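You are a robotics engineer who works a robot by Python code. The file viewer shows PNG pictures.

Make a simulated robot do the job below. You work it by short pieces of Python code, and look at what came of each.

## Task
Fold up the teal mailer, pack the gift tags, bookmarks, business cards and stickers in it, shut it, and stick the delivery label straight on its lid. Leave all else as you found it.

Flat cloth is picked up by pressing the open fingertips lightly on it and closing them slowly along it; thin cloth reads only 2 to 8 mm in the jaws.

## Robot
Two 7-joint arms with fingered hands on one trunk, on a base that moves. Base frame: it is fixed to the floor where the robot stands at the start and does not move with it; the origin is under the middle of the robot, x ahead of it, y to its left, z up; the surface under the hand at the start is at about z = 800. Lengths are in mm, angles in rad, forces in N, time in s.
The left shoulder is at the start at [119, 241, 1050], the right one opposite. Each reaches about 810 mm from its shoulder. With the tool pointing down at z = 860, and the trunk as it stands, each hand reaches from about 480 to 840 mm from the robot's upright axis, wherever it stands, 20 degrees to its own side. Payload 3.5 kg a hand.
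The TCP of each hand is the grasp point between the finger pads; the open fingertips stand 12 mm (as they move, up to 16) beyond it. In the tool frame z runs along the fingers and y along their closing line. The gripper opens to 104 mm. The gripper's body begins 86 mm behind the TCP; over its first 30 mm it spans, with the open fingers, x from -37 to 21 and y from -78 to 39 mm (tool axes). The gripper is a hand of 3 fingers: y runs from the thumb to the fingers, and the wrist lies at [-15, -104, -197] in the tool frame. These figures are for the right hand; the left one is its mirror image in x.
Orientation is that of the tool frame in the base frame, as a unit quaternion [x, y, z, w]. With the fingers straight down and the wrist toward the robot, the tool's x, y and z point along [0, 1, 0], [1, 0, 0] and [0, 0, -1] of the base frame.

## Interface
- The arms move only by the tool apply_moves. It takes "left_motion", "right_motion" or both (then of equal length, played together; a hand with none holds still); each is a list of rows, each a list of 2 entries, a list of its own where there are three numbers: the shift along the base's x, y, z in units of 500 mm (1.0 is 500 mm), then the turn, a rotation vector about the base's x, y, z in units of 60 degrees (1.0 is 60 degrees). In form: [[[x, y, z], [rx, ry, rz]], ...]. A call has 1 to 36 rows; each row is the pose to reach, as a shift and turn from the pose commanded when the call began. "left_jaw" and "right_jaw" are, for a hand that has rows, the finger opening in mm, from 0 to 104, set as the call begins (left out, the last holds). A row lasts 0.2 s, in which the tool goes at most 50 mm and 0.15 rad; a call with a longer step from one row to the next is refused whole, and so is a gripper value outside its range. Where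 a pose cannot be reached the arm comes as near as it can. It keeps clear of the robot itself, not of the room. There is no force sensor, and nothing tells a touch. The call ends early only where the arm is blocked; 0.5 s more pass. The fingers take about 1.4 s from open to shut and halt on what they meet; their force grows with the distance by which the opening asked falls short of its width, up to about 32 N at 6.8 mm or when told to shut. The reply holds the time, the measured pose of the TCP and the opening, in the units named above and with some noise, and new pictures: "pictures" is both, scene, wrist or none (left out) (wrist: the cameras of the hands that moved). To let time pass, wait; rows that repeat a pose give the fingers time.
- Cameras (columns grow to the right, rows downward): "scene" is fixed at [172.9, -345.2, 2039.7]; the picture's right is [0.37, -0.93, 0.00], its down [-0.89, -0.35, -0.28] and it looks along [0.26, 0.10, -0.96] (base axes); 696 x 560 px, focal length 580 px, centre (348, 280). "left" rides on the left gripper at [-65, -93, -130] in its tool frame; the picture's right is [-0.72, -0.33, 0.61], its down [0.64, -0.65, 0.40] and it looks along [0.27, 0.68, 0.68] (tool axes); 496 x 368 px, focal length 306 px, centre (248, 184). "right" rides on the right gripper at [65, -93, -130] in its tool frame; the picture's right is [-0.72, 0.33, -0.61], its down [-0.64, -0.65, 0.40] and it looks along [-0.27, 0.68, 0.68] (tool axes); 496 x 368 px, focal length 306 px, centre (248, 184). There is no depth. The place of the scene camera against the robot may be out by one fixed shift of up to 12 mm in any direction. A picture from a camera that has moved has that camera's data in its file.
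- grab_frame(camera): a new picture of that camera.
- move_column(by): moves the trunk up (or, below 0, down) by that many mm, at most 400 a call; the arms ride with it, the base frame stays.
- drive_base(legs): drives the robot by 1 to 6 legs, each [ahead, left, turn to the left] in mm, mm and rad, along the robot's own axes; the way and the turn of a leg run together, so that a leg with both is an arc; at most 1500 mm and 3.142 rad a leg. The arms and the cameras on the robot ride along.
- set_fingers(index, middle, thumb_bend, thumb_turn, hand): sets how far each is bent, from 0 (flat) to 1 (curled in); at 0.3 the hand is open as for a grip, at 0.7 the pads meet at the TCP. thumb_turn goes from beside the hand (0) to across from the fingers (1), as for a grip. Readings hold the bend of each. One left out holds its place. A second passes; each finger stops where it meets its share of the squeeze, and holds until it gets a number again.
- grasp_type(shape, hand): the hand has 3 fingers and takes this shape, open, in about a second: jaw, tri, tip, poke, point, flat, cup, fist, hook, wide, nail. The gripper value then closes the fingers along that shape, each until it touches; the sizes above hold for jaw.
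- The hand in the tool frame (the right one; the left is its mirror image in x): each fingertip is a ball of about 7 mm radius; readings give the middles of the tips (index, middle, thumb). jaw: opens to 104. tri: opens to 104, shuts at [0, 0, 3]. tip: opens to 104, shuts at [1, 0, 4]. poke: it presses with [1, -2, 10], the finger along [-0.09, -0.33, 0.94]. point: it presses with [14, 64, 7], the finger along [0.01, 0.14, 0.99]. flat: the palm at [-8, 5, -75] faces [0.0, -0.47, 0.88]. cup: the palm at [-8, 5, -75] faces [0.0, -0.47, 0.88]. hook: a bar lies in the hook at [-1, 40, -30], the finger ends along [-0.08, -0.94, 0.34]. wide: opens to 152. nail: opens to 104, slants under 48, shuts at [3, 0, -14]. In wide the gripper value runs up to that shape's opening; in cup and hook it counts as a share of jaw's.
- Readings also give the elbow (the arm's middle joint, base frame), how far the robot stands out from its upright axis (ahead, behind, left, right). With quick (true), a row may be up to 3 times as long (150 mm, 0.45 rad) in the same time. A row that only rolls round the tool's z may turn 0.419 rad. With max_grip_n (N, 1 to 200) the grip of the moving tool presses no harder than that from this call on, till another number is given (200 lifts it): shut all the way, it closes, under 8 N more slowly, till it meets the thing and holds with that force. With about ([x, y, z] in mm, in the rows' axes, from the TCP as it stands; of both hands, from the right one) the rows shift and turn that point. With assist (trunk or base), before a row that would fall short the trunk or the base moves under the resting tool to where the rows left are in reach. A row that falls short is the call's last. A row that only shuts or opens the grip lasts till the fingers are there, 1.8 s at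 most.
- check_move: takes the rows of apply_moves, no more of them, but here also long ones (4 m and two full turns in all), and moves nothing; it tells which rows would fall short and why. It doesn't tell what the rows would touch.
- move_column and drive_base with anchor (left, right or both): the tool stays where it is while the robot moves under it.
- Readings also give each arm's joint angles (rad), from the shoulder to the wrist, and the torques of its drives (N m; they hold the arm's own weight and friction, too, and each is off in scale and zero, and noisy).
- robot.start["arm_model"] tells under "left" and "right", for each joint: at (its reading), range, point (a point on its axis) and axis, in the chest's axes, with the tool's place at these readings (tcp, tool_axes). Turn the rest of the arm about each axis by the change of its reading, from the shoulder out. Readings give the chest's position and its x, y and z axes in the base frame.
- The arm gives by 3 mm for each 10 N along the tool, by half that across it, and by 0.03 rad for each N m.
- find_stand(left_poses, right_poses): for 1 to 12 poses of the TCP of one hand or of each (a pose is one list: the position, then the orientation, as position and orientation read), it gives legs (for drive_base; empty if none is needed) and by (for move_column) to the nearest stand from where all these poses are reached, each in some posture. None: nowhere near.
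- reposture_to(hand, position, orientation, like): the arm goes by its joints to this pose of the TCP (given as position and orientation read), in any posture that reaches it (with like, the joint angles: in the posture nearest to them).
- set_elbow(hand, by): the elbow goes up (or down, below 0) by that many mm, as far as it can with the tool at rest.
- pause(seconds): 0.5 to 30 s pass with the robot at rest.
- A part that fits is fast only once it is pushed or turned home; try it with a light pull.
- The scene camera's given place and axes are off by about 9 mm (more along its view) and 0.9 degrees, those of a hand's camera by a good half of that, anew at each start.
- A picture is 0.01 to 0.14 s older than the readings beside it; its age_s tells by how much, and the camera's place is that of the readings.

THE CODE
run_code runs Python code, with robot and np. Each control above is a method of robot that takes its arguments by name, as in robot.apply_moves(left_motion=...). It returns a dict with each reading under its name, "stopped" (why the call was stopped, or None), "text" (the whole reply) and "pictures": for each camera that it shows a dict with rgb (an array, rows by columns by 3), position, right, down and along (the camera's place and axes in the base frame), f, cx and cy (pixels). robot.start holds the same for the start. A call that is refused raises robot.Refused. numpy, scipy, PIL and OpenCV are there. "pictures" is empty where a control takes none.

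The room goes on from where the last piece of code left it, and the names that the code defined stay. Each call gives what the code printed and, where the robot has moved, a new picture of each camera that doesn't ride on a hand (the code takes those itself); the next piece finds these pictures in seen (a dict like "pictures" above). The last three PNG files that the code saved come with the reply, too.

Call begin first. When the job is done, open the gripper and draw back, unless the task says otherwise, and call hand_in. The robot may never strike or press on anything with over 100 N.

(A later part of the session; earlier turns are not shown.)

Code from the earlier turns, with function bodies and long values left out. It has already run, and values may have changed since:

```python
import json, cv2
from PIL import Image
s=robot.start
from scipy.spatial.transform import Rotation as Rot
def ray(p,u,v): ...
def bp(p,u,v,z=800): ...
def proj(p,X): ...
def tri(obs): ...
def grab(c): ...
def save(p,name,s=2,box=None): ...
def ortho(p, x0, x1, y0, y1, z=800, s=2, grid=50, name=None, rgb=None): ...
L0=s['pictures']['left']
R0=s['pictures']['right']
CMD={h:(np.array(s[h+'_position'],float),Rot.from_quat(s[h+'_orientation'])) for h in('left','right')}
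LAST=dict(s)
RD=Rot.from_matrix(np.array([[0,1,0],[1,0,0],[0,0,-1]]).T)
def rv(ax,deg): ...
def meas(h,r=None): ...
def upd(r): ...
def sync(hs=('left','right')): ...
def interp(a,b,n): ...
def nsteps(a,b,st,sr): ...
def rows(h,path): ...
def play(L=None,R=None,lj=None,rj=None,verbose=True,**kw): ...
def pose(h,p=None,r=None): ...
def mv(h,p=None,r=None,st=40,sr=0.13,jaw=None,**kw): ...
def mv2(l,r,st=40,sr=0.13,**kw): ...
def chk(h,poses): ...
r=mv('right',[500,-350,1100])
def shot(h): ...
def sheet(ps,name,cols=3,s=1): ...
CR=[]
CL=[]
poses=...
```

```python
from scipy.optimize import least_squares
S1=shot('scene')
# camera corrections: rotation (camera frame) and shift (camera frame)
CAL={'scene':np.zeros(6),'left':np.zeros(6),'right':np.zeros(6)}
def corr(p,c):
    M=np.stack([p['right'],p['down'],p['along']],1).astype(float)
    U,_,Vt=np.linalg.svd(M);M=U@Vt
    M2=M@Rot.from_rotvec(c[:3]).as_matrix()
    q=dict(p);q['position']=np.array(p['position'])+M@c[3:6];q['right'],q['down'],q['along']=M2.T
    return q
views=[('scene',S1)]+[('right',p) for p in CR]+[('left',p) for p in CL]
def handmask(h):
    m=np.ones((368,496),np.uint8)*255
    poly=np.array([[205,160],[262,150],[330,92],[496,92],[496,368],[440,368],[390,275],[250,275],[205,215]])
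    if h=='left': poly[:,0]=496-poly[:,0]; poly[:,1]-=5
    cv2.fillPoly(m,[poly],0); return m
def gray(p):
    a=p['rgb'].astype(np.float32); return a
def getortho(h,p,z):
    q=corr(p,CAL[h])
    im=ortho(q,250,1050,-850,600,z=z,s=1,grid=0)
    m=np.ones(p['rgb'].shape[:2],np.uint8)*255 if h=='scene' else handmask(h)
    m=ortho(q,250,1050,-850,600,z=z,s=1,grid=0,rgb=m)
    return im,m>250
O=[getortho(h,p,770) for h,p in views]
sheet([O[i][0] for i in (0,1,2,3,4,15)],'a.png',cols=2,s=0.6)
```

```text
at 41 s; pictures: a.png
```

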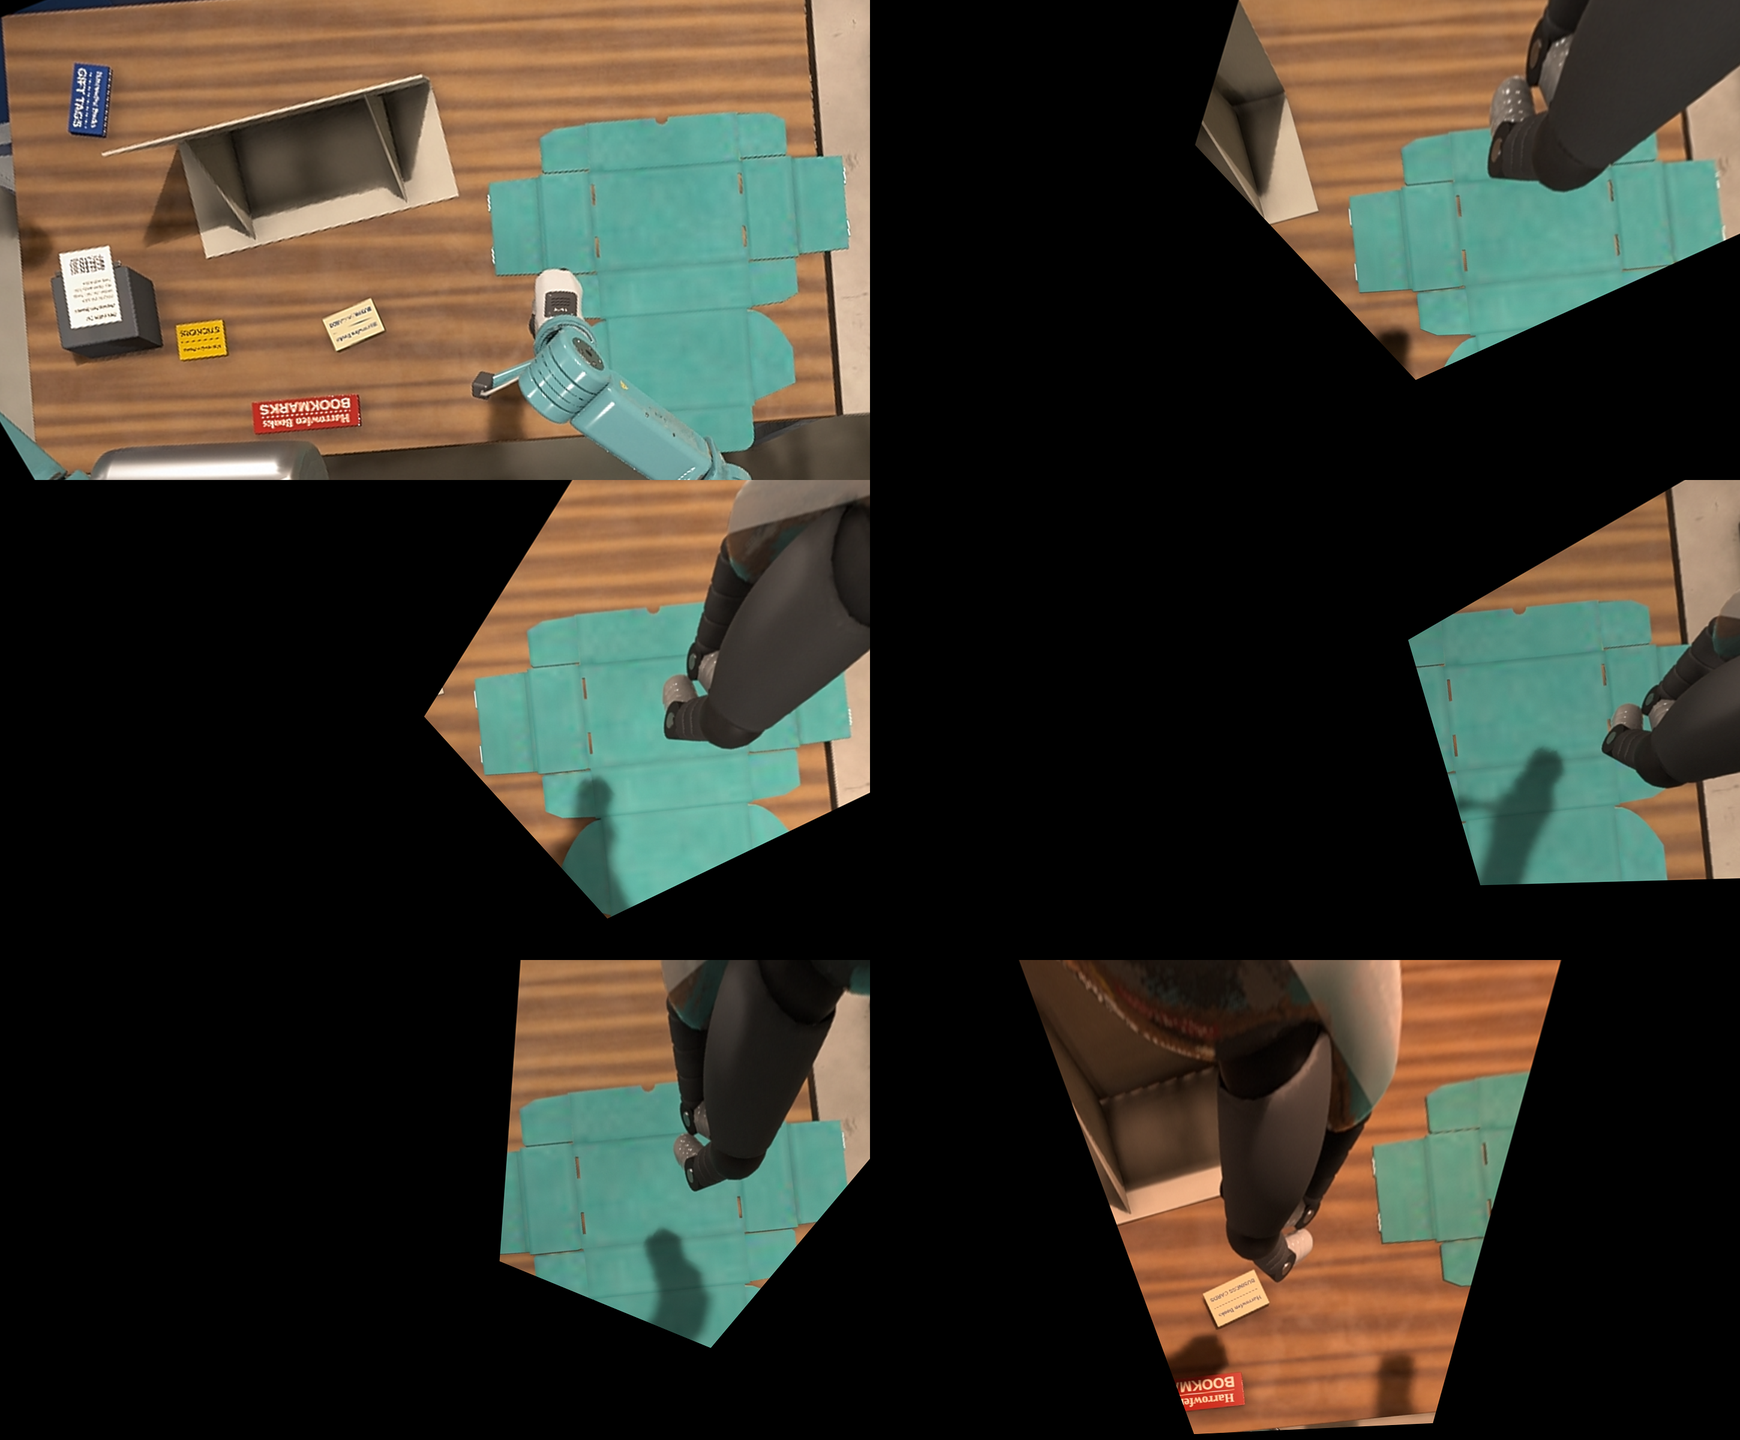

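```python
def feat(im):
    a=cv2.GaussianBlur(im.astype(np.float32),(0,0),1.0)+10
    l=np.log(a)
    return np.dstack([l[...,0]-l[...,1],l[...,1]-l[...,2],0.4*l.mean(2)]).astype(np.float32)
def o2w(c,r,z): return np.array([1050-(r+.5),600-(c+.5),z])
def tracks(z,srch,hw=18):
    O=[getortho(h,p,z) for h,p in views]
    F=[feat(o[0]) for o in O]
    g=F[0]
    resp=sum(cv2.cornerMinEigenVal(np.ascontiguousarray(g[...,k]),15,5) for k in range(3))
    m=cv2.erode(O[0][1].astype(np.uint8),np.ones((41,41),np.uint8))
    # mask robot, stand, dispenser in the scene view
    def blk(poly):
        pts=np.array([[600-w[1],1050-w[0]] for w in [bp(corr(S1,CAL['scene']),u,v,z) for u,v in poly]],np.int32); cv2.fillPoly(m,[pts],0)
    blk([(305,305),(380,245),(440,255),(460,360),(520,440),(500,540),(340,400)])
    blk([(130,70),(390,100),(380,160),(200,150),(140,130)])
    blk([(195,130),(345,140),(345,195),(195,180)])
    blk([(50,120),(150,120),(150,200),(130,230),(50,220)])
    blk([(0,240),(160,270),(180,315),(400,385),(400,560),(0,560)])
    blk([(0,0),(140,0),(20,270),(0,270)]);blk([(130,0),(696,0),(696,150),(640,140)])
    resp=resp*m; pts=[]
    for _ in range(90):
        r,c=np.unravel_index(resp.argmax(),resp.shape); pts.append((r,c)); cv2.circle(resp,(int(c),int(r)),22,0,-1)
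    T=[]
    for r,c in pts:
        if r<hw+srch or c<hw+srch or r>800-hw-srch-1 or c>1450-hw-srch-1: continue
        t=g[r-hw:r+hw+1,c-hw:c+hw+1]
        tr=[(0,*proj(corr(S1,CAL['scene']),o2w(c,r,z)))]
        for i in range(1,len(views)):
            sub=F[i][r-hw-srch:r+hw+srch+1,c-hw-srch:c+hw+srch+1]
            n=np.nan_to_num(cv2.matchTemplate(sub,t,cv2.TM_CCOEFF_NORMED)); a,b=np.unravel_index(n.argmax(),n.shape)
            if n[a,b]<0.85 or a in(0,2*srch) or b in(0,2*srch): continue
            rr,cc=r+a-srch,c+b-srch
            if not O[i][1][rr-hw:rr+hw+1,cc-hw:cc+hw+1].all(): continue
            da=0.5*(n[a-1,b]-n[a+1,b])/(n[a-1,b]-2*n[a,b]+n[a+1,b]); db=0.5*(n[a,b-1]-n[a,b+1])/(n[a,b-1]-2*n[a,b]+n[a,b+1])
            h,p=views[i]; tr.append((i,*proj(corr(p,CAL[h]),o2w(cc+db,rr+da,z))))
        if len(tr)>=3: T.append((o2w(c,r,z),tr))
    return T
def ba(T):
    hs=['scene','left','right']
    x0=np.concatenate([np.concatenate([CAL[h] for h in hs]),np.concatenate([t[0] for t in T])])
    ob={}
    for j,t in enumerate(T):
        for i,u,v in t[1]: ob.setdefault(i,[]).append((j,u,v))
    ob={i:np.array(o) for i,o in ob.items()}
    def res(x):
        X=x[18:].reshape(-1,3); out=[]
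        for i,o in ob.items():
            h,p=views[i];k=hs.index(h); out.append((proj(corr(p,x[6*k:6*k+6]),X[o[:,0].astype(int)])-o[:,1:]).ravel()/0.5)
        pr=np.concatenate([x[0:3]/0.012,x[3:6]/10,x[6:9]/0.008,x[9:12]/4,x[12:15]/0.008,x[15:18]/4])
        return np.concatenate(out+[pr])
    sc=np.concatenate([[0.01]*3+[5]*3]*3+[[5]*(3*len(T))])
    r=least_squares(res,x0,loss='soft_l1',x_scale=sc,max_nfev=40)
    for k,h in enumerate(hs): CAL[h]=r.x[6*k:6*k+6]
    print('median res',np.median(np.abs(r.fun))*0.5,len(T),len(r.fun))
    return r.x[18:].reshape(-1,3)
for z,sr in((795,40),(798,14)):
    T=tracks(z,sr);X=ba(T)
    print({h:(np.degrees(c[:3]).round(2).tolist(),c[3:].round(1).tolist()) for h,c in CAL.items()})
for x,t in zip(X,T): print(x,len(t[1]))
```

```text
median res 0.14426509549259947 52 480
{'scene': ([0.1, -0.67, -1.54], [4.5, 26.2, -0.0]), 'left': ([-0.8, 0.15, 0.25], [0.3, 3.7, -6.0]), 'right': ([-0.05, 0.49, -0.12], [-0.2, 1.4, 2.4])}
median res 0.1525320081358359 49 462
{'scene': ([-0.2, -0.55, -1.5], [1.5, 19.4, -0.9]), 'left': ([-0.76, 0.26, 0.26], [-0.6, 3.9, -6.1]), 'right': ([-0.04, 0.53, -0.09], [-0.6, 1.8, 2.9])}
[318.   93.6 809.1] 3
[332.8  24.1 809.3] 3
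[319.1 126.5 808.6] 3
[321.   70.7 809.1] 3
[415.3 206.6 808.2] 5
[416.4 270.6 808.3] 6
[317.1  39.9 809.7] 4
[344.7   5.4 812.1] 5
[319.1   7.3 809.9] 4
[441.2 274.5 810. ] 5
[338.8  45.9 808.9] 3
[329.  145.9 809.7] 4
[334.8 107.7 808.3] 3
[464.  212.6 808.7] 4
[436.8 211.3 809.3] 4
[300.4  63.6 808.8] 3
[307.3 -11.4 810.3] 4
[342.9  67.8 808.4] 3
[459.1 -48.5 812.1] 4
[409.4 248.  810.9] 6
[427.3  25.1 813.8] 5
[573.8 239.6 803. ] 4
[ 558.4 -230.4  801. ] 3
[395.8 277.4 808.2] 6
[402.6 231.3 802.5] 5
[501.3 -25.8 812.4] 6
[ 697.5 -216.2  801.6] 4
[ 721.5 -297.8  799.7] 6
[302.4  21.3 809.6] 4
[352.2 -14.9 813.1] 4
[469.4  41.9 813.1] 6
[ 755.8 -775.8  801.3] 3
[ 808.7 -488.5  800.5] 4
[ 540.2 -710.5  802.2] 4
[ 682.8 -158.8  802.1] 4
[ 510.3 -645.5  801.5] 6
[328.5 -17.  816. ] 4
[ 617.9 -388.2  800.8] 6
[354.6  29.9 812.4] 4
[ 774.8 -295.8  800.5] 5
[446.7   0.5 817.7] 4
[ 702.9 -377.4  800.5] 9
[ 588.4 -394.2  800.8] 6
[ 672.8 -381.4  800.4] 8
[ 614.2 -626.8  800. ] 3
[609.8 261.7 802. ] 3
[ 727.6 -369.9  799.8] 8
[476.6  -1.7 816.3] 4
[462.5 275.9 810.9] 5
at 41 s; pictures: none, as the robot has not moved
```

```python
def C(p,h): return corr(p,CAL[h])
def mosaic(vs,x0,x1,y0,y1,z,s=2.5,masks=None):
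    acc=0;ws=0
    for h,p in vs:
        q=C(p,h); im=ortho(q,x0,x1,y0,y1,z=z,s=s,grid=0).astype(np.float32)
        m=handmask(h); m=cv2.distanceTransform(cv2.copyMakeBorder(m,1,1,1,1,0,value=0),cv2.DIST_L2,3)[1:-1,1:-1]; m=np.clip(m/15,0,1).astype(np.float32)
        w=np.clip(ortho(q,x0,x1,y0,y1,z=z,s=s,grid=0,rgb=m),0,1)
        H,W=w.shape; yy,xx=np.meshgrid(y1-(np.arange(W)+.5)/s,x1-(np.arange(H)+.5)/s)
        d=np.sqrt((xx-q['position'][0])**2+(yy-q['position'][1])**2+(z-q['position'][2])**2)
        w=w*(400/d)**8
        acc=acc+im*w[...,None];ws=ws+w
    return np.clip(acc/(ws[...,None]+1e-9),0,255).astype(np.uint8)
M=mosaic([('right',p) for p in CR],240,860,-830,-180,801,s=2.4)
Image.fromarray(M).save('a.png')
sS=C(S1,'scene')
print('top left',tri([(sS,151,91),(C(L0,'left'),489/2,503/2),(C(CL[6],'left'),346,873-736),(C(CL[1],'left'),667-496,78)]))
save(CL[6],'b.png',3)
```

```text
top left (array([662.9, 284.4, 990.5]), [25.1, 19.6, 17.4, 16.9])
at 41 s; pictures: a.png, b.png
```

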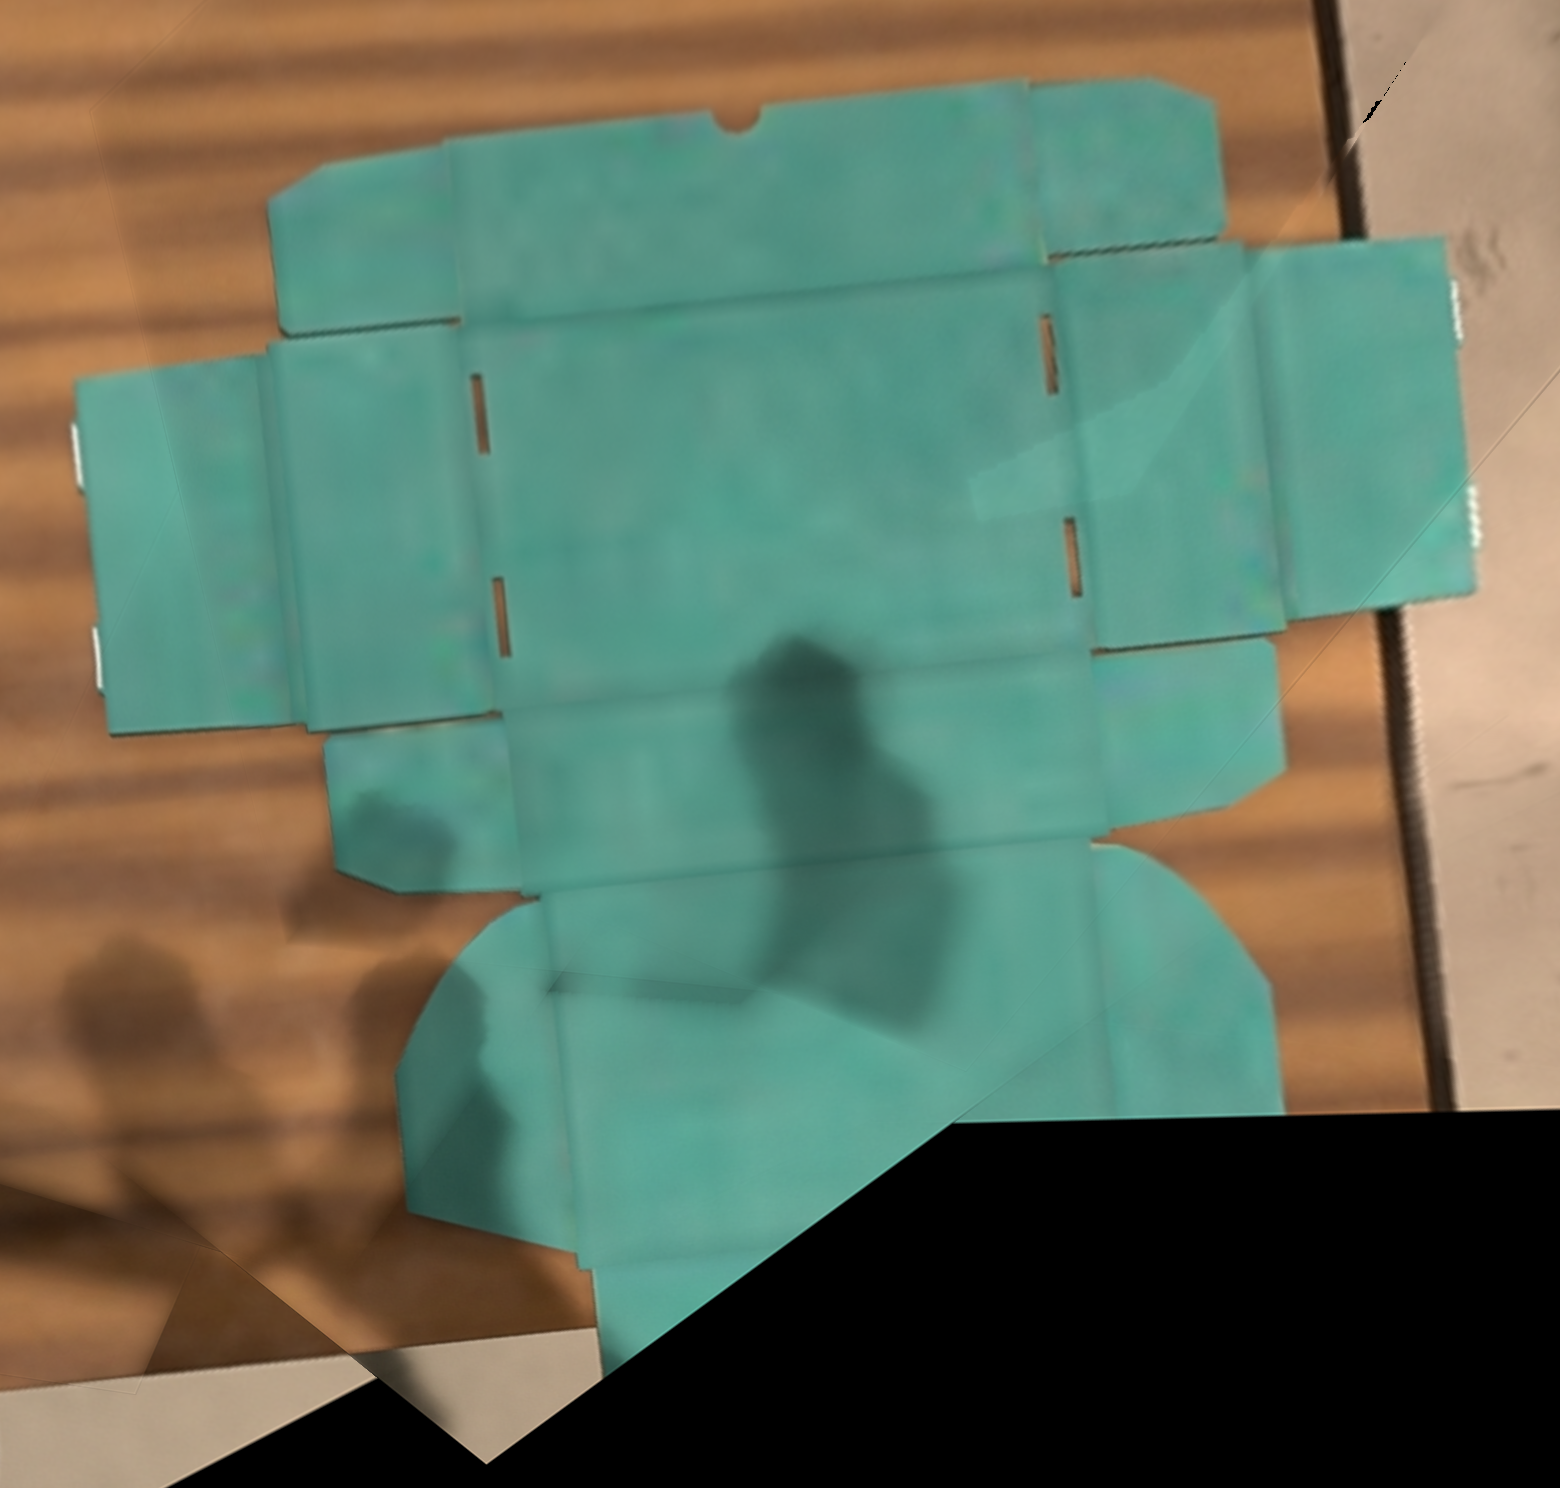

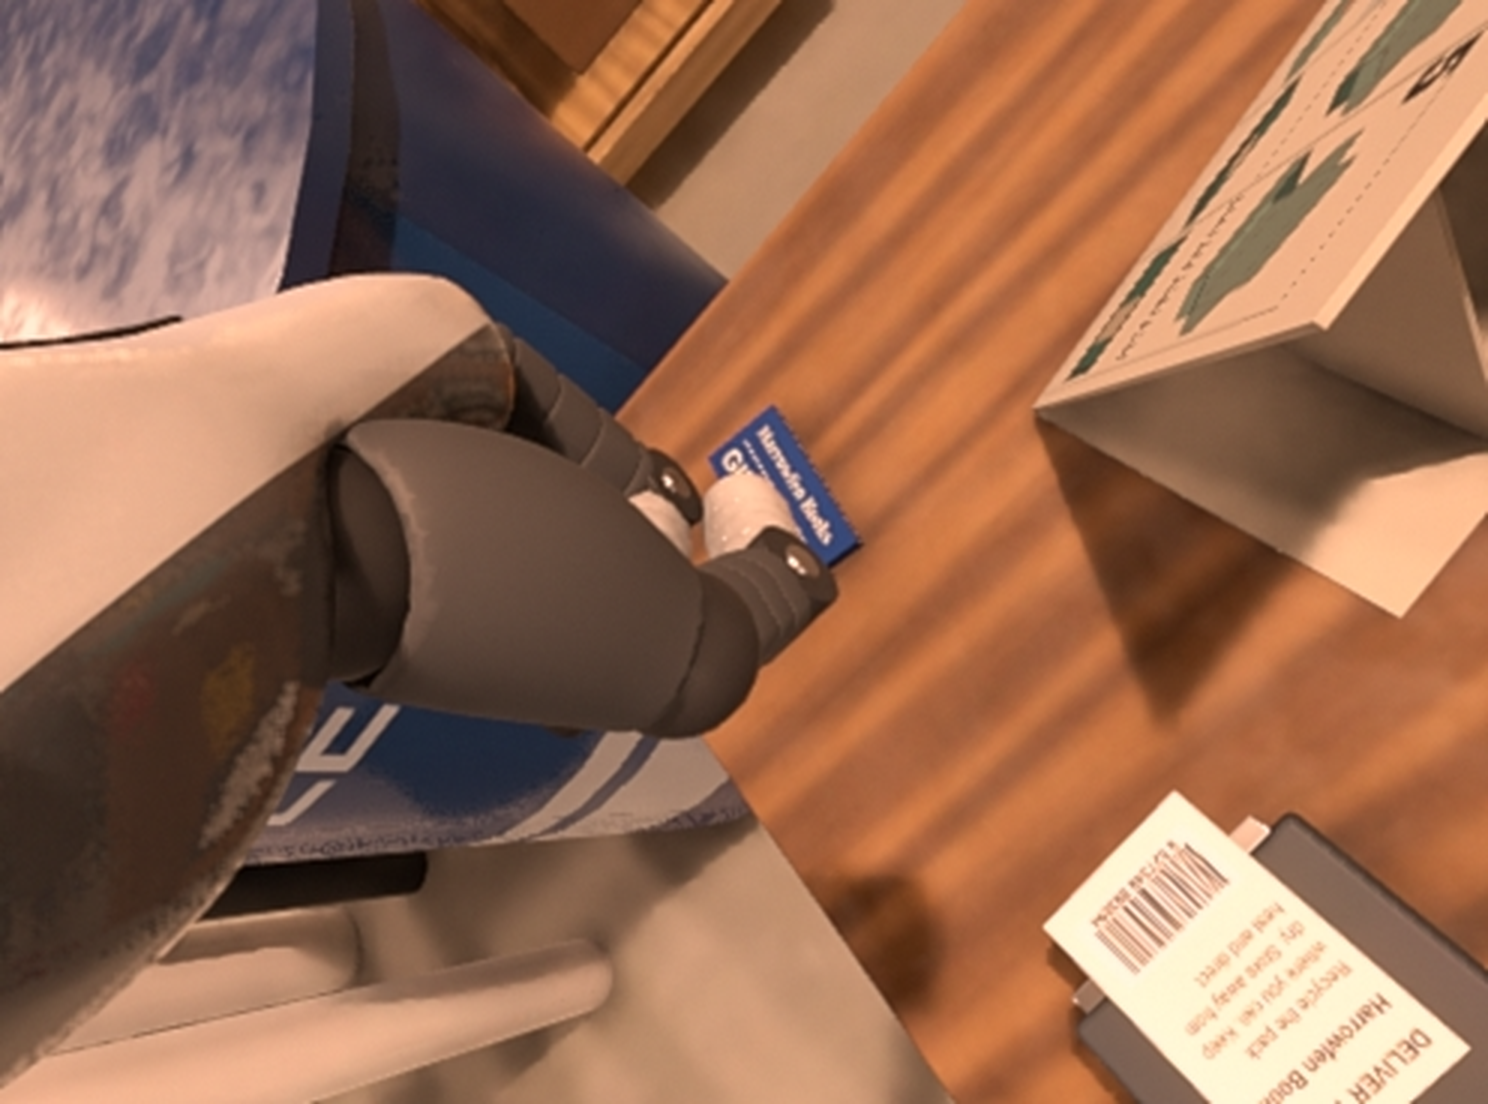

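```python
cTL=tri([(sS,151,91),(C(L0,'left'),489/2,503/2),(C(CL[6],'left'),1322/3,325/3),(C(CL[1],'left'),667-496,78)]);print(cTL)
cBL=bp(C(CL[6],'left'),1035/3,410/3,801);print(cBL, bp(sS,367/2,343/2,802),bp(sS,724/2,386/2,802), bp(C(R0,'right'),384/2,124/2,802))
print('TR',bp(sS,738/2,232/2,cTL[0][2]))
def camlook(h,campos,target,roll=0):
    # returns tool pose that puts the camera at campos looking at target
    sx=-1 if h=='left' else 1
    cp=np.array([65*sx,-93,-130.]); al=np.array([-0.27*sx,0.68,0.68]);al/=np.linalg.norm(al)
    d=np.array(target,float)-campos;d/=np.linalg.norm(d)
    r0,_=Rot.align_vectors([d],[RD.apply(al)])
    Rr=Rot.from_rotvec(d*np.radians(roll))*r0*RD
    return np.array(campos)-Rr.apply(cp),Rr
for cp in([750,200,1300],[800,250,1300],[750,300,1250],[720,150,1350]):
  for roll in(0,45,90,135,-45,-90):
    q=camlook('left',np.array(cp,float),[740,100,920],roll)
    r=robot.find_stand(left_poses=[list(q[0])+list(q[1].as_quat())])
    print(cp,roll,q[0],r.get('legs'),r.get('by'))
```

```text
(array([ 614.7,  246.6, 1055.4]), [10.1, 19.4, 5.3, 6.6])
[753.  291.1 801. ] [568.4 242.1 802. ] [ 680.9 -162.2  802. ] [ 862.3 -111.2  802. ]
TR [ 725.3 -152.4 1055.4]
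[750, 200, 1300] 0 [ 719.3  176.  1131.9] [[150.0, 75.0, 0.0], [0.0, 0.0, -0.524]] 100.0
[750, 200, 1300] 45 [ 740.8  188.4 1128.1] [[150.0, 75.0, 0.0], [0.0, 0.0, -1.047]] 100.0
[750, 200, 1300] 90 [ 765.3  182.3 1129. ] [[150.0, 75.0, 0.0], [0.0, 0.0, -1.047]] 100.0
[750, 200, 1300] 135 [ 778.2  161.4 1134.2] [[150.0, 0.0, 0.0], [0.0, 0.0, -1.047]] 100.0
[750, 200, 1300] -45 [ 713.2  152.4 1138.3] [[150.0, 0.0, 0.0], [0.0, 0.0, -0.262]] 100.0
[750, 200, 1300] -90 [ 726.1  131.5 1143.5] [[150.0, 0.0, 0.0]] 100.0
[800, 250, 1300] 0 [ 749.4  208.3 1140.4] [[150.0, 75.0, 0.0], [0.0, 0.0, -0.524]] 100.0
[800, 250, 1300] 45 [ 770.9  219.  1132.8] [[1125.0, 0.0, 0.0]] 0.0
[800, 250, 1300] 90 [ 795.   211.8 1131.8] [[1125.0, 0.0, 0.0]] 0.0
[800, 250, 1300] 135 [ 807.6  191.  1138. ] [[150.0, 75.0, 0.0], [0.0, 0.0, -1.047]] 100.0
[800, 250, 1300] -45 [ 743.1  186.  1150.2] [[150.0, 75.0, 0.0], [0.0, 0.0, -0.524]] 100.0
[800, 250, 1300] -90 [ 755.8  165.1 1156.4] [[150.0, 0.0, 0.0], [0.0, 0.0, -0.262]] 100.0
[750, 300, 1250] 0 [ 721.8  232.  1093.9] [[150.0, 75.0, 0.0], [0.0, 0.0, -0.524]] 100.0
[750, 300, 1250] 45 [ 744.9  240.4 1088.2] [[150.0, 75.0, 0.0], [0.0, 0.0, -1.047]] 100.0
[750, 300, 1250] 90 [ 768.3  232.3 1092.4] [[150.0, 75.0, 0.0], [0.0, 0.0, -1.047]] 100.0
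[750, 300, 1250] 135 [ 778.5  212.4 1104.1] [[150.0, 75.0, 0.0], [0.0, 0.0, -0.524]] 100.0
[750, 300, 1250] -45 [ 712.7  212.  1106.3] [[150.0, 75.0, 0.0], [0.0, 0.0, -0.262]] 100.0
[750, 300, 1250] -90 [ 722.9  192.2 1118. ] [[150.0, 0.0, 0.0]] 100.0
[720, 150, 1350] 0 [ 700.6  148.6 1178.5] [[150.0, 75.0, 0.0], [0.0, 0.0, -0.524]] 100.0
[720, 150, 1350] 45 [ 721.6  162.5 1177.9] [[150.0, 75.0, 0.0], [0.0, 0.0, -1.047]] 100.0
[720, 150, 1350] 90 [ 746.2  157.6 1179.6] [[150.0, -75.0, 0.0], [0.0, 0.0, -1.047]] 200.0
[720, 150, 1350] 135 [ 760.1  136.8 1182.7] [[150.0, -75.0, 0.0], [0.0, 0.0, -0.524]] 200.0
[720, 150, 1350] -45 [ 695.5  124.1 1181.2] [[150.0, 0.0, 0.0], [0.0, 0.0, -0.262]] 100.0
[720, 150, 1350] -90 [ 709.4  103.3 1184.2] [[150.0, 0.0, 0.0]] 100.0
at 41 s; pictures: scene
```

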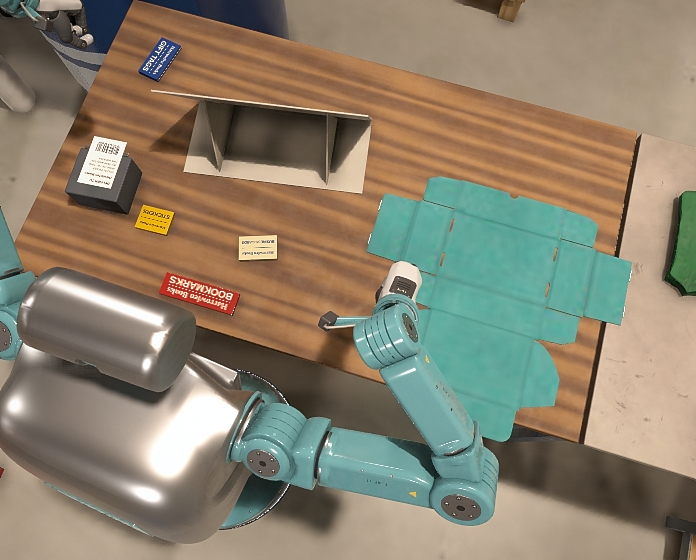

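```python
r=upd(robot.move_column(by=200)); print(r['text']); sync()
for cp in([700,250,1350],[680,300,1350],[650,350,1350],[650,200,1400]):
  for tg in ([740,100,920],[850,100,920]):
   for roll in(0,-45,-90,45):
    q=camlook('left',np.array(cp,float),tg,roll)
    c=chk('left',[q]); print(cp,tg,roll,q[0],c['text'][:130].replace('\n',' '))
```

```text
clock: 44.5
left_position: [582.7, 379.5, 1352.6]
left_orientation: [0.703, 0.702, -0.081, -0.078]
left_grip_width: 95.7
left_shape: fist
left_bend: [1.0, 1.0, 0.85, 0.85]
left_fingertips: [[-6.2, -6.3, -57.3], [9.8, -7.2, -56.8], [-20.1, 17.8, -18.1]]
left_joint angles: [2.138, 0.363, -0.977, 0.232, 0.981, -1.768, -0.171]
left_joint torques: [13.43, -3.23, 1.41, 2.61, 0.2, 0.53, 0.14]
left_elbow: [296.8, 323.1, 1420.7]
right_position: [400.0, -330.8, 1301.5]
right_orientation: [0.707, 0.707, 0.0, 0.003]
right_grip_width: 96.1
right_shape: fist
right_bend: [1.0, 1.0, 0.85, 0.85]
right_fingertips: [[6.2, -4.5, -57.8], [-8.9, -6.4, -57.8], [20.3, 18.3, -18.9]]
right_joint angles: [1.749, 1.185, -0.803, 2.058, 1.503, -1.883, 0.78]
right_joint torques: [6.5, -1.02, 2.96, -0.3, -0.18, 0.49, 0.1]
right_elbow: [180.5, -512.9, 1304.3]
trunk travel left (down, up): [-366.0, 388.0]
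robot x, y, heading: [1.7, -2.0, -0.0]
stands out: [646.0, 240.0, 437.0, 586.0]
chest position: [28.8, -0.5, 1274.0]
chest axes: [[0.9968, 0.0, -0.0796], [0.0001, 1.0, 0.0001], [0.0796, -0.0001, 0.9968]]
the left hand was carried 16.0 mm aside
[700, 250, 1350] [740, 100, 920] 0 [ 689.9  213.8 1181.6] left hand would fall short: row 1 (row 1: the arm is stretched; short by 257.0 mm and 0.75 rad; no clear posture reaches the last 
[700, 250, 1350] [740, 100, 920] -45 [ 682.1  191.  1188.8] left hand would fall short: row 1 (row 1: the arm is stretched; short by 261.0 mm and 1.047 rad; no clear posture reaches the last
[700, 250, 1350] [740, 100, 920] -90 [ 693.6  170.1 1197.2] left hand would fall short: row 1 (row 1: the arm is stretched; short by 274.0 mm and 1.641 rad; another posture of the arm reache
[700, 250, 1350] [740, 100, 920] 45 [ 712.2  225.3 1179.7] left hand would fall short: row 1 (row 1: the arm is stretched; short by 263.0 mm and 1.065 rad; no clear posture reaches the last
[700, 250, 1350] [850, 100, 920] 0 [ 730.6  216.2 1183.6] left hand would fall short: row 1 (row 1: the arm is stretched; short by 273.0 mm and 0.628 rad; no clear posture reaches the last
[700, 250, 1350] [850, 100, 920] -45 [ 721.7  193.2 1188.5] left hand would fall short: row 1 (row 1: the arm is stretched; short by 275.0 mm and 0.96 rad; no clear posture reaches the last 
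[700, 250, 1350] [850, 100, 920] -90 [ 731.2  172.4 1199.1] left hand would fall short: row 1 (row 1: the arm is stretched; short by 286.0 mm and 1.588 rad; another posture of the arm reache
[700, 250, 1350] [850, 100, 920] 45 [ 752.5  228.  1187.1] left hand would fall short: row 1 (row 1: the arm is stretched; short by 278.0 mm and 0.977 rad; no clear posture reaches the last
[680, 300, 1350] [740, 100, 920] 0 [ 677.7  248.6 1185.3] left hand would fall short: row 1 (row 1: the arm is stretched; short by 229.0 mm and 0.803 rad; no clear posture reaches the last
[680, 300, 1350] [740, 100, 920] -45 [ 668.6  226.8 1194.2] left hand would fall short: row 1 (row 1: the arm is stretched; short by 232.0 mm and 1.082 rad; no clear posture reaches the last
[680, 300, 1350] [740, 100, 920] -90 [ 678.6  206.4 1205. ] left hand would fall short: row 1 (row 1: the arm is stretched; short by 240.0 mm and 1.658 rad; another posture of the arm reache
[680, 300, 1350] [740, 100, 920] 45 [ 700.6  258.9 1183.7] left hand would fall short: row 1 (row 1: the arm is stretched; short by 235.0 mm and 1.117 rad; no clear posture reaches the last
[680, 300, 1350] [850, 100, 920] 0 [ 716.4  251.8 1188.4] left hand would fall short: row 1 (row 1: the arm is stretched; short by 243.0 mm and 0.681 rad; no clear posture reaches the last
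[680, 300, 1350] [850, 100, 920] -45 [ 706.2  229.6 1194.7] left hand would fall short: row 1 (row 1: the arm is stretched; short by 246.0 mm and 0.995 rad; no clear posture reaches the last
[680, 300, 1350] [850, 100, 920] -90 [ 714.2  209.3 1207.2] left hand would fall short: row 1 (row 1: the arm is stretched; short by 255.0 mm and 1.641 rad; another posture of the arm reache
[680, 300, 1350] [850, 100, 920] 45 [ 738.8  262.8 1192.1] left hand would fall short: row 1 (row 1: the arm is stretched; short by 249.0 mm and 1.047 rad; no clear posture reaches the last
[650, 350, 1350] [740, 100, 920] 0 [ 658.4  285.3 1190.3] left hand would fall short: row 1 (row 1: the arm is stretched; short by 196.0 mm and 0.838 rad; no clear posture reaches the last
[650, 350, 1350] [740, 100, 920] -45 [ 647.8  264.6 1200.1] left hand would fall short: row 1 (row 1: the arm is stretched; short by 198.0 mm and 1.1 rad; no clear posture reaches the last p
[650, 350, 1350] [740, 100, 920] -90 [ 656.2  244.9 1213.3] left hand would fall short: row 1 (row 1: the arm is stretched; short by 201.0 mm and 1.676 rad; another posture of the arm reache
[650, 350, 1350] [740, 100, 920] 45 [ 681.7  294.8 1189.6] left hand would fall short: row 1 (row 1: the arm is stretched; short by 205.0 mm and 1.152 rad; no clear posture reaches the last
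[650, 350, 1350] [850, 100, 920] 0 [ 694.3  289.6 1194.6] left hand would fall short: row 1 (row 1: the arm is stretched; short by 209.0 mm and 0.75 rad; no clear posture reaches the last 
[650, 350, 1350] [850, 100, 920] -45 [ 682.9  268.3 1201.6] left hand would fall short: row 1 (row 1: the arm is stretched; short by 204.0 mm and 1.012 rad; no clear posture reaches the last
[650, 350, 1350] [850, 100, 920] -90 [ 689.2  248.6 1216. ] left hand would fall short: row 1 (row 1: the arm is stretched; short by 212.0 mm and 1.641 rad; another posture of the arm reache
[650, 350, 1350] [850, 100, 920] 45 [ 716.8  300.  1199. ] left hand would fall short: row 1 (row 1: the arm is stretched; short by 212.0 mm and 1.065 rad; no clear posture reaches the last
[650, 200, 1400] [740, 100, 920] 0 [ 655.1  185.  1228.2] left hand would fall short: row 1 (row 1: the arm is stretched; short by 230.0 mm and 0.559 rad; no clear posture reaches the last
[650, 200, 1400] [740, 100, 920] -45 [ 648.4  161.  1231.9] left hand would fall short: row 1 (row 1: the arm is stretched; short by 234.0 mm and 0.89 rad; another posture of the arm reaches
[650, 200, 1400] [740, 100, 920] -90 [ 660.6  140.  1238.6] every row is in reach left fingertips at the last pose, as now bent (base frame): [[649.0, 186.0, 1272.0], [634.0, 183.0, 1265.0],
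[650, 200, 1400] [740, 100, 920] 45 [ 676.7  197.9 1229.5] left hand would fall short: row 1 (row 1: the arm is stretched; short by 233.0 mm and 0.96 rad; no clear posture reaches the last 
[650, 200, 1400] [850, 100, 920] 0 [ 690.9  187.2 1232.9] left hand would fall short: row 1 (row 1: the arm is stretched; short by 240.0 mm and 0.471 rad; no clear posture reaches the last
[650, 200, 1400] [850, 100, 920] -45 [ 683.6  163.2 1234.8] every row is in reach left fingertips at the last pose, as now bent (base frame): [[690.0, 203.0, 1277.0], [681.0, 212.0, 1266.0],
[650, 200, 1400] [850, 100, 920] -90 [ 694.   142.  1243.6] every row is in reach left fingertips at the last pose, as now bent (base frame): [[675.0, 188.0, 1274.0], [662.0, 185.0, 1264.0],
[650, 200, 1400] [850, 100, 920] 45 [ 711.8  200.  1238.9] left hand would fall short: row 1 (row 1: the arm is stretched; short by 243.0 mm and 0.89 rad; no clear posture reaches the last
at 44 s; pictures: scene
```

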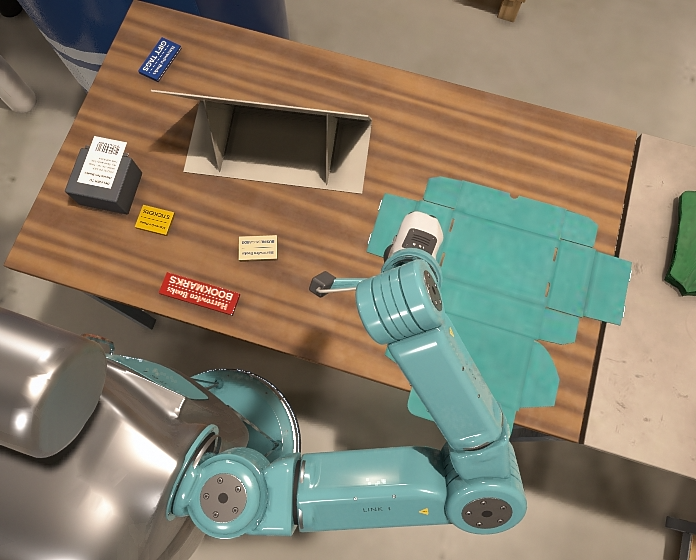

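```python
q=camlook('left',np.array([650,200,1400.]),[800,100,920],-80)
b=pose('left',*q); path=interp(CMD['left'],b,14)
print(robot.check_move(left_motion=rows('left',path))['text'][:300])
r=play(L=path); robot.pause(seconds=0.5); p=shot('left'); CARD=[p]; save(p,'a.png',3); print(p['position'])
```

```text
every row is in reach
left fingertips at the last pose, as now bent (base frame): [[666.0, 191.0, 1272.0], [652.0, 191.0, 1263.0], [699.0, 169.0, 1245.0]]
left [ 674.9  147.  1237.9] err [-0.7  2.4 -0.7] rot err deg [ 0.2  0.5 -0.1] w 95.7
[ 649.9  201.9 1398.8]
at 48 s; pictures: scene, a.png
```

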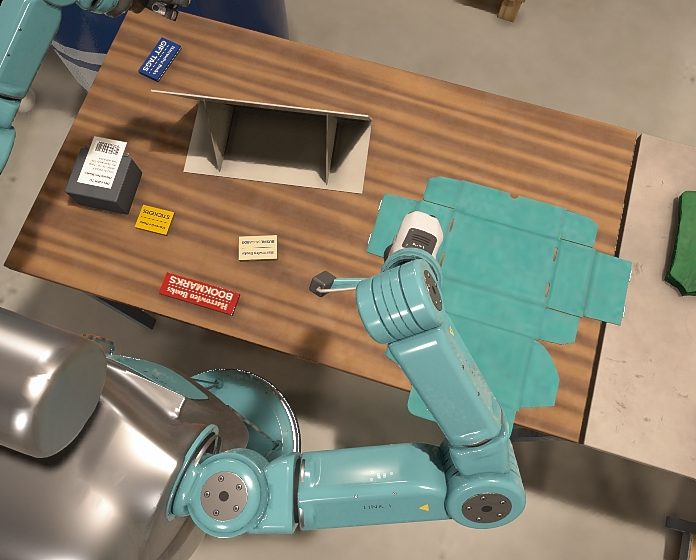

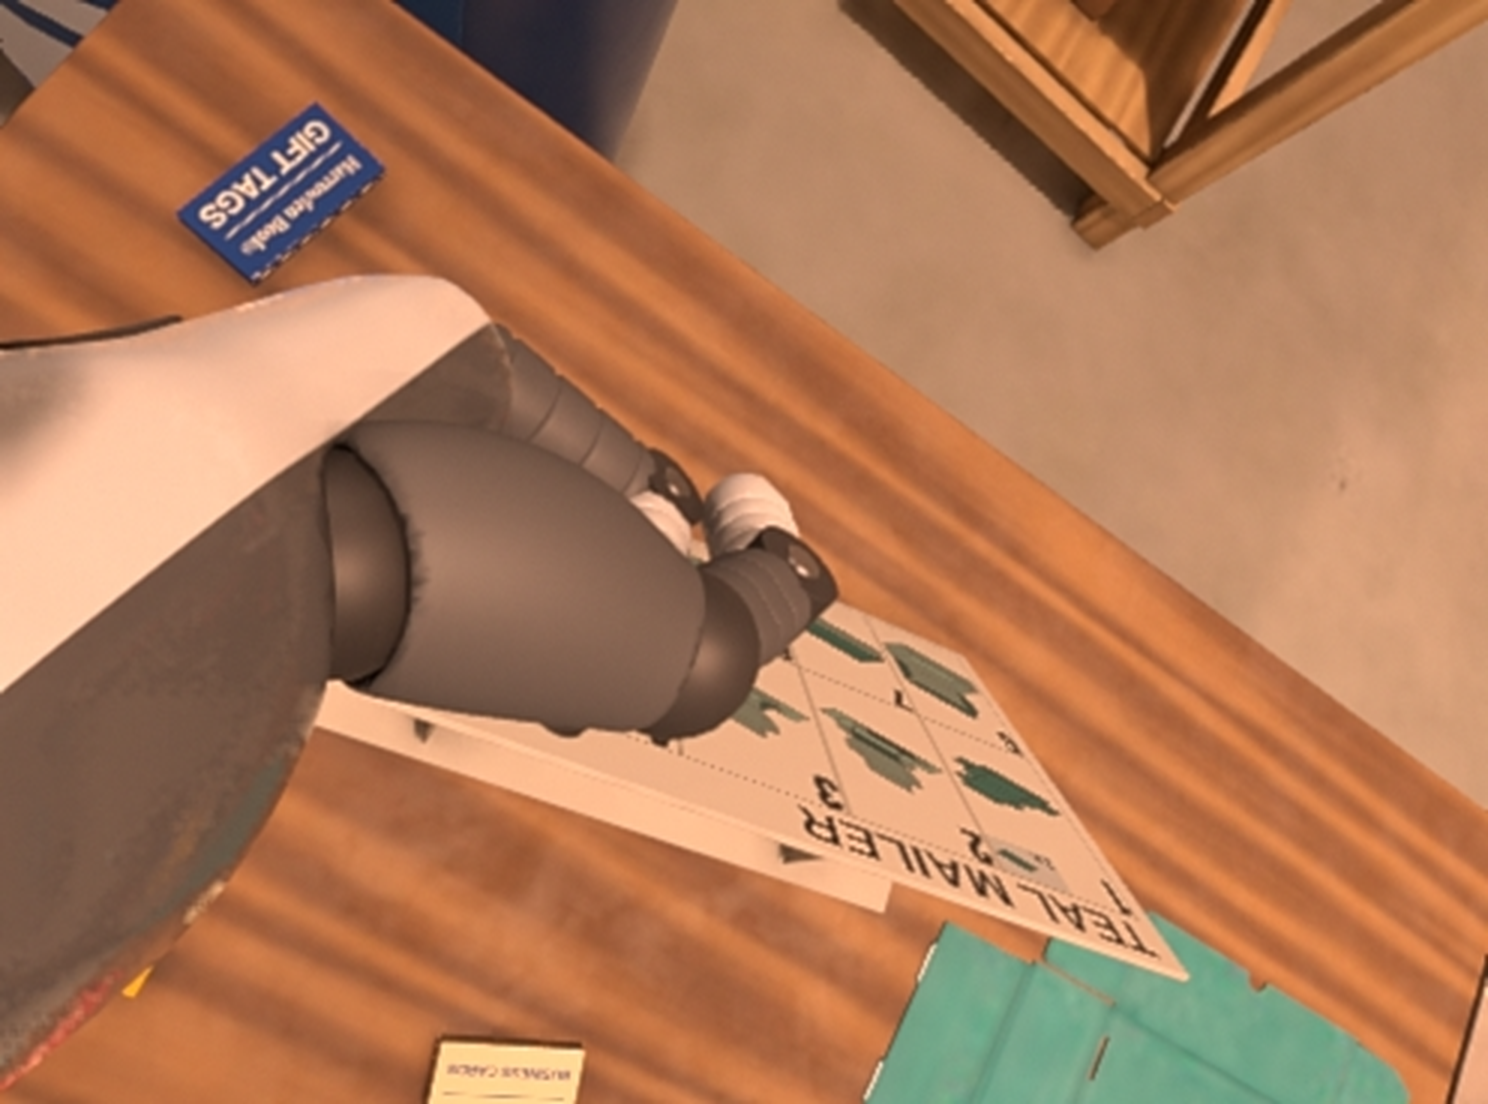

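```python
AM=s['arm_model']
def chest(r=None):
    r=r or LAST
    return np.array(r['chest position']),np.array(r['chest axes']).T
def rodr(a,t):
    K=np.array([[0,-a[2],a[1]],[a[2],0,-a[0]],[-a[1],a[0],0]]);return np.eye(3)+np.sin(t)*K+(1-np.cos(t))*K@K
def fk(h,q,ch=None):
    m=AM[h];cp,cR=ch or chest()
    Rm=cR.copy();t=cp.copy();P=[];A=[]
    for i in range(7):
        a=np.array(m['axis'][i]);a=a/np.linalg.norm(a);p=np.array(m['point'][i])
        P.append(Rm@p+t);A.append(Rm@a)
        Ri=rodr(a,q[i]-m['at'][i]); t=t+Rm@(p-Ri@p);Rm=Rm@Ri
    return Rm@np.array(m['tcp'])+t,Rm@np.array(m['tool_axes']).T,np.array(P),np.array(A)
def jac(h,q,ch=None):
    p,Rm,P,A=fk(h,q,ch); return np.vstack([np.cross(A,p-P).T,A.T])
def ik(h,p,r,q0=None,ch=None,it=60,marg=0.03):
    q=np.array(LAST[h+'_joint angles'] if q0 is None else q0,float);rg=np.array(AM[h]['range']);Rt=r.as_matrix()
    for _ in range(it):
        pp,Rm,P,A=fk(h,q,ch)
        e=np.concatenate([(p-pp)/300,Rot.from_matrix(Rt@Rm.T).as_rotvec()])
        if np.linalg.norm(e)<1e-3: break
        J=np.vstack([np.cross(A,pp-P).T/300,A.T])
        for k in range(3):
            dq=J.T@np.linalg.solve(J@J.T+0.002*np.eye(6),e)
            bad=((q<=rg[:,0]+marg+1e-6)&(dq<0))|((q>=rg[:,1]-marg-1e-6)&(dq>0))
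            if not bad.any(): break
            J[:,bad]=0
        dq*=min(1,0.3/(np.abs(dq).max()+1e-9))
        q=np.clip(q+dq,rg[:,0]+marg,rg[:,1]-marg)
    return q,np.linalg.norm(e[:3])*300,np.degrees(np.linalg.norm(e[3:]))
for h in('left','right'):
    print(fk(h,LAST[h+'_joint angles'])[0],meas(h)[0]); print(fk(h,LAST[h+'_joint angles'])[2])
V=[]
for cp,tg,roll in(([430,-380,1250],[100,-50,700],0),([300,-550,1200],[150,-100,600],0),([250,-550,1150],[300,-600,0],0)):
  for roll in (0,45,90,135,-45,-90):
    q=camlook('right',np.array(cp,float),tg,roll)
    c=robot.check_move(right_motion=rows('right',interp(CMD['right'],q,12))); print(cp,tg,roll,q[0],c['text'][:100].replace('\n',' '))
```

```text
[ 676.2  146.3 1237.9] [ 674.9  147.  1237.9]
[[  49.6  173.5 1271.3]
 [  49.6  240.5 1271.3]
 [ 132.6  274.6 1259.6]
 [ 336.4  336.7 1252.6]
 [ 421.7  324.4 1289.1]
 [ 564.7  259.9 1395.1]
 [ 591.8  240.1 1351.5]]
[ 400.9 -330.6 1300.4] [ 400.5 -330.8 1301.1]
[[  49.6 -173.5 1271.3]
 [  49.6 -240.5 1271.3]
 [  84.9 -323.8 1273.5]
 [ 184.1 -510.4 1300.6]
 [ 231.9 -471.  1371. ]
 [ 295.5 -345.  1497.2]
 [ 328.8 -345.2 1453.4]]
[430, -380, 1250] [100, -50, 700] 0 [ 327.6 -323.9 1123. ] every row is in reach right fingertips at the last pose, as now bent (base frame): [[380.0, -344.0, 
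[430, -380, 1250] [100, -50, 700] 45 [ 324.  -303.5 1137.3] every row is in reach right fingertips at the last pose, as now bent (base frame): [[361.0, -347.0, 
[430, -380, 1250] [100, -50, 700] 90 [ 337.2 -282.5 1142. ] every row is in reach right fingertips at the last pose, as now bent (base frame): [[348.0, -336.0, 
[430, -380, 1250] [100, -50, 700] 135 [ 359.3 -273.3 1134.3] every row is in reach right fingertips at the last pose, as now bent (base frame): [[350.0, -317.0, 
[430, -380, 1250] [100, -50, 700] -45 [ 345.7 -331.7 1107.4] every row is in reach right fingertips at the last pose, as now bent (base frame): [[395.0, -327.0, 
[430, -380, 1250] [100, -50, 700] -90 [ 367.9 -322.5 1099.7] every row is in reach right fingertips at the last pose, as now bent (base frame): [[397.0, -308.0, 
[300, -550, 1200] [150, -100, 600] 0 [ 242.7 -470.7 1057.9] every row is in reach right fingertips at the last pose, as now bent (base frame): [[288.0, -494.0, 
[300, -550, 1200] [150, -100, 600] 45 [ 234.6 -452.7 1073.4] every row is in reach right fingertips at the last pose, as now bent (base frame): [[267.0, -499.0, 
[300, -550, 1200] [150, -100, 600] 90 [ 245.3 -433.2 1085.3] every row is in reach right fingertips at the last pose, as now bent (base frame): [[250.0, -489.0, 
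[300, -550, 1200] [150, -100, 600] 135 [ 268.7 -423.8 1086.5] every row is in reach right fingertips at the last pose, as now bent (base frame): [[248.0, -472.0, 
[300, -550, 1200] [150, -100, 600] -45 [ 264.9 -476.8 1047.7] every row is in reach right fingertips at the last pose, as now bent (base frame): [[302.0, -479.0, 
[300, -550, 1200] [150, -100, 600] -90 [ 288.2 -467.4 1048.9] every row is in reach right fingertips at the last pose, as now bent (base frame): [[300.0, -462.0, 
[250, -550, 1150] [300, -600, 0] 0 [ 228.9 -573.9  980.4] every row is in reach right fingertips at the last pose, as now bent (base frame): [[263.0, -582.0, 
[250, -550, 1150] [300, -600, 0] 45 [ 225.6 -549.   979.2] every row is in reach right fingertips at the last pose, as now bent (base frame): [[241.0, -580.0, 
[250, -550, 1150] [300, -600, 0] 90 [ 240.8 -529.   979. ] every row is in reach right fingertips at the last pose, as now bent (base frame): [[228.0, -563.0, 
[250, -550, 1150] [300, -600, 0] 135 [ 265.8 -525.6  979.9] every row is in reach right fingertips at the last pose, as now bent (base frame): [[230.0, -541.0, 
[250, -550, 1150] [300, -600, 0] -45 [ 248.9 -589.1  982. ] every row is in reach right fingertips at the last pose, as now bent (base frame): [[280.0, -568.0, 
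[250, -550, 1150] [300, -600, 0] -90 [ 273.9 -585.7  982.9] every row is in reach right fingertips at the last pose, as now bent (base frame): [[283.0, -547.0,
at 48 s; pictures: scene
```

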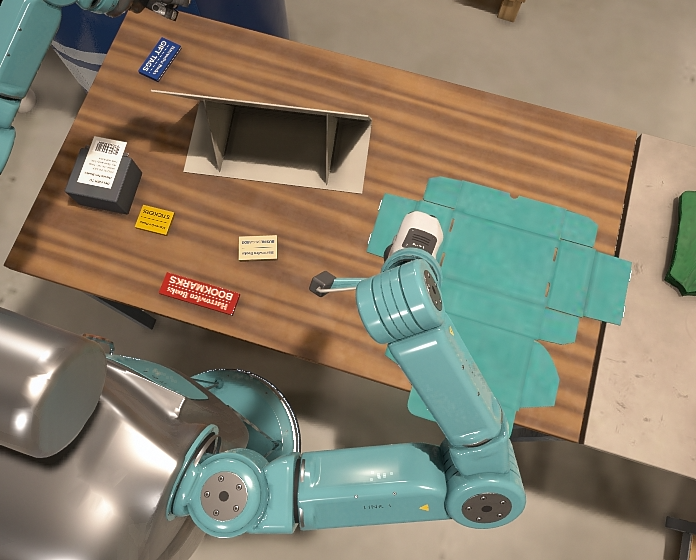

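```python
def mvc(h,p,r,n=None,**kw):
    b=pose(h,p,r); path=interp(CMD[h],b,n or nsteps(CMD[h],b,40,0.13))
    sub=path if len(path)<=36 else path[::2]
    c=robot.check_move(**{h+'_motion':rows(h,sub)})
    if 'every row' not in c['text']: print('NOT MOVED',c['text'][:350]); return None
    return play(**{('L' if h=='left' else 'R'):path},**kw)
V=[]
for cp,tg,roll in(([300,-550,1200],[150,-100,600],0),([150,-560,1150],[300,-600,0],0),([100,-560,1150],[100,-1100,400],0),([100,-560,1150],[-200,-600,300],0)):
    q=camlook('right',np.array(cp,float),tg,roll)
    if mvc('right',*q): V.append(shot('right'))
sheet(V,'a.png',2,1.6)
```

```text
right [ 242.2 -470.5 1057.5] err [-0.5  0.2 -0.4] rot err deg [0.4 0.2 0. ] w 96.1
right [ 145.1 -581.8  980. ] err [1.2 1.1 0.9] rot err deg [ 0.1  0.3 -0.2] w 96.1
right [  68.3 -666.2 1017.1] err [-0.2  0.4 -0.9] rot err deg [ 0.4 -0.1 -0.6] w 96.1
right [  14.  -581.4 1002.5] err [-2.   0.4  1.6] rot err deg [-0.   0.4 -0.2] w 96.1
at 56 s; pictures: scene, a.png
```

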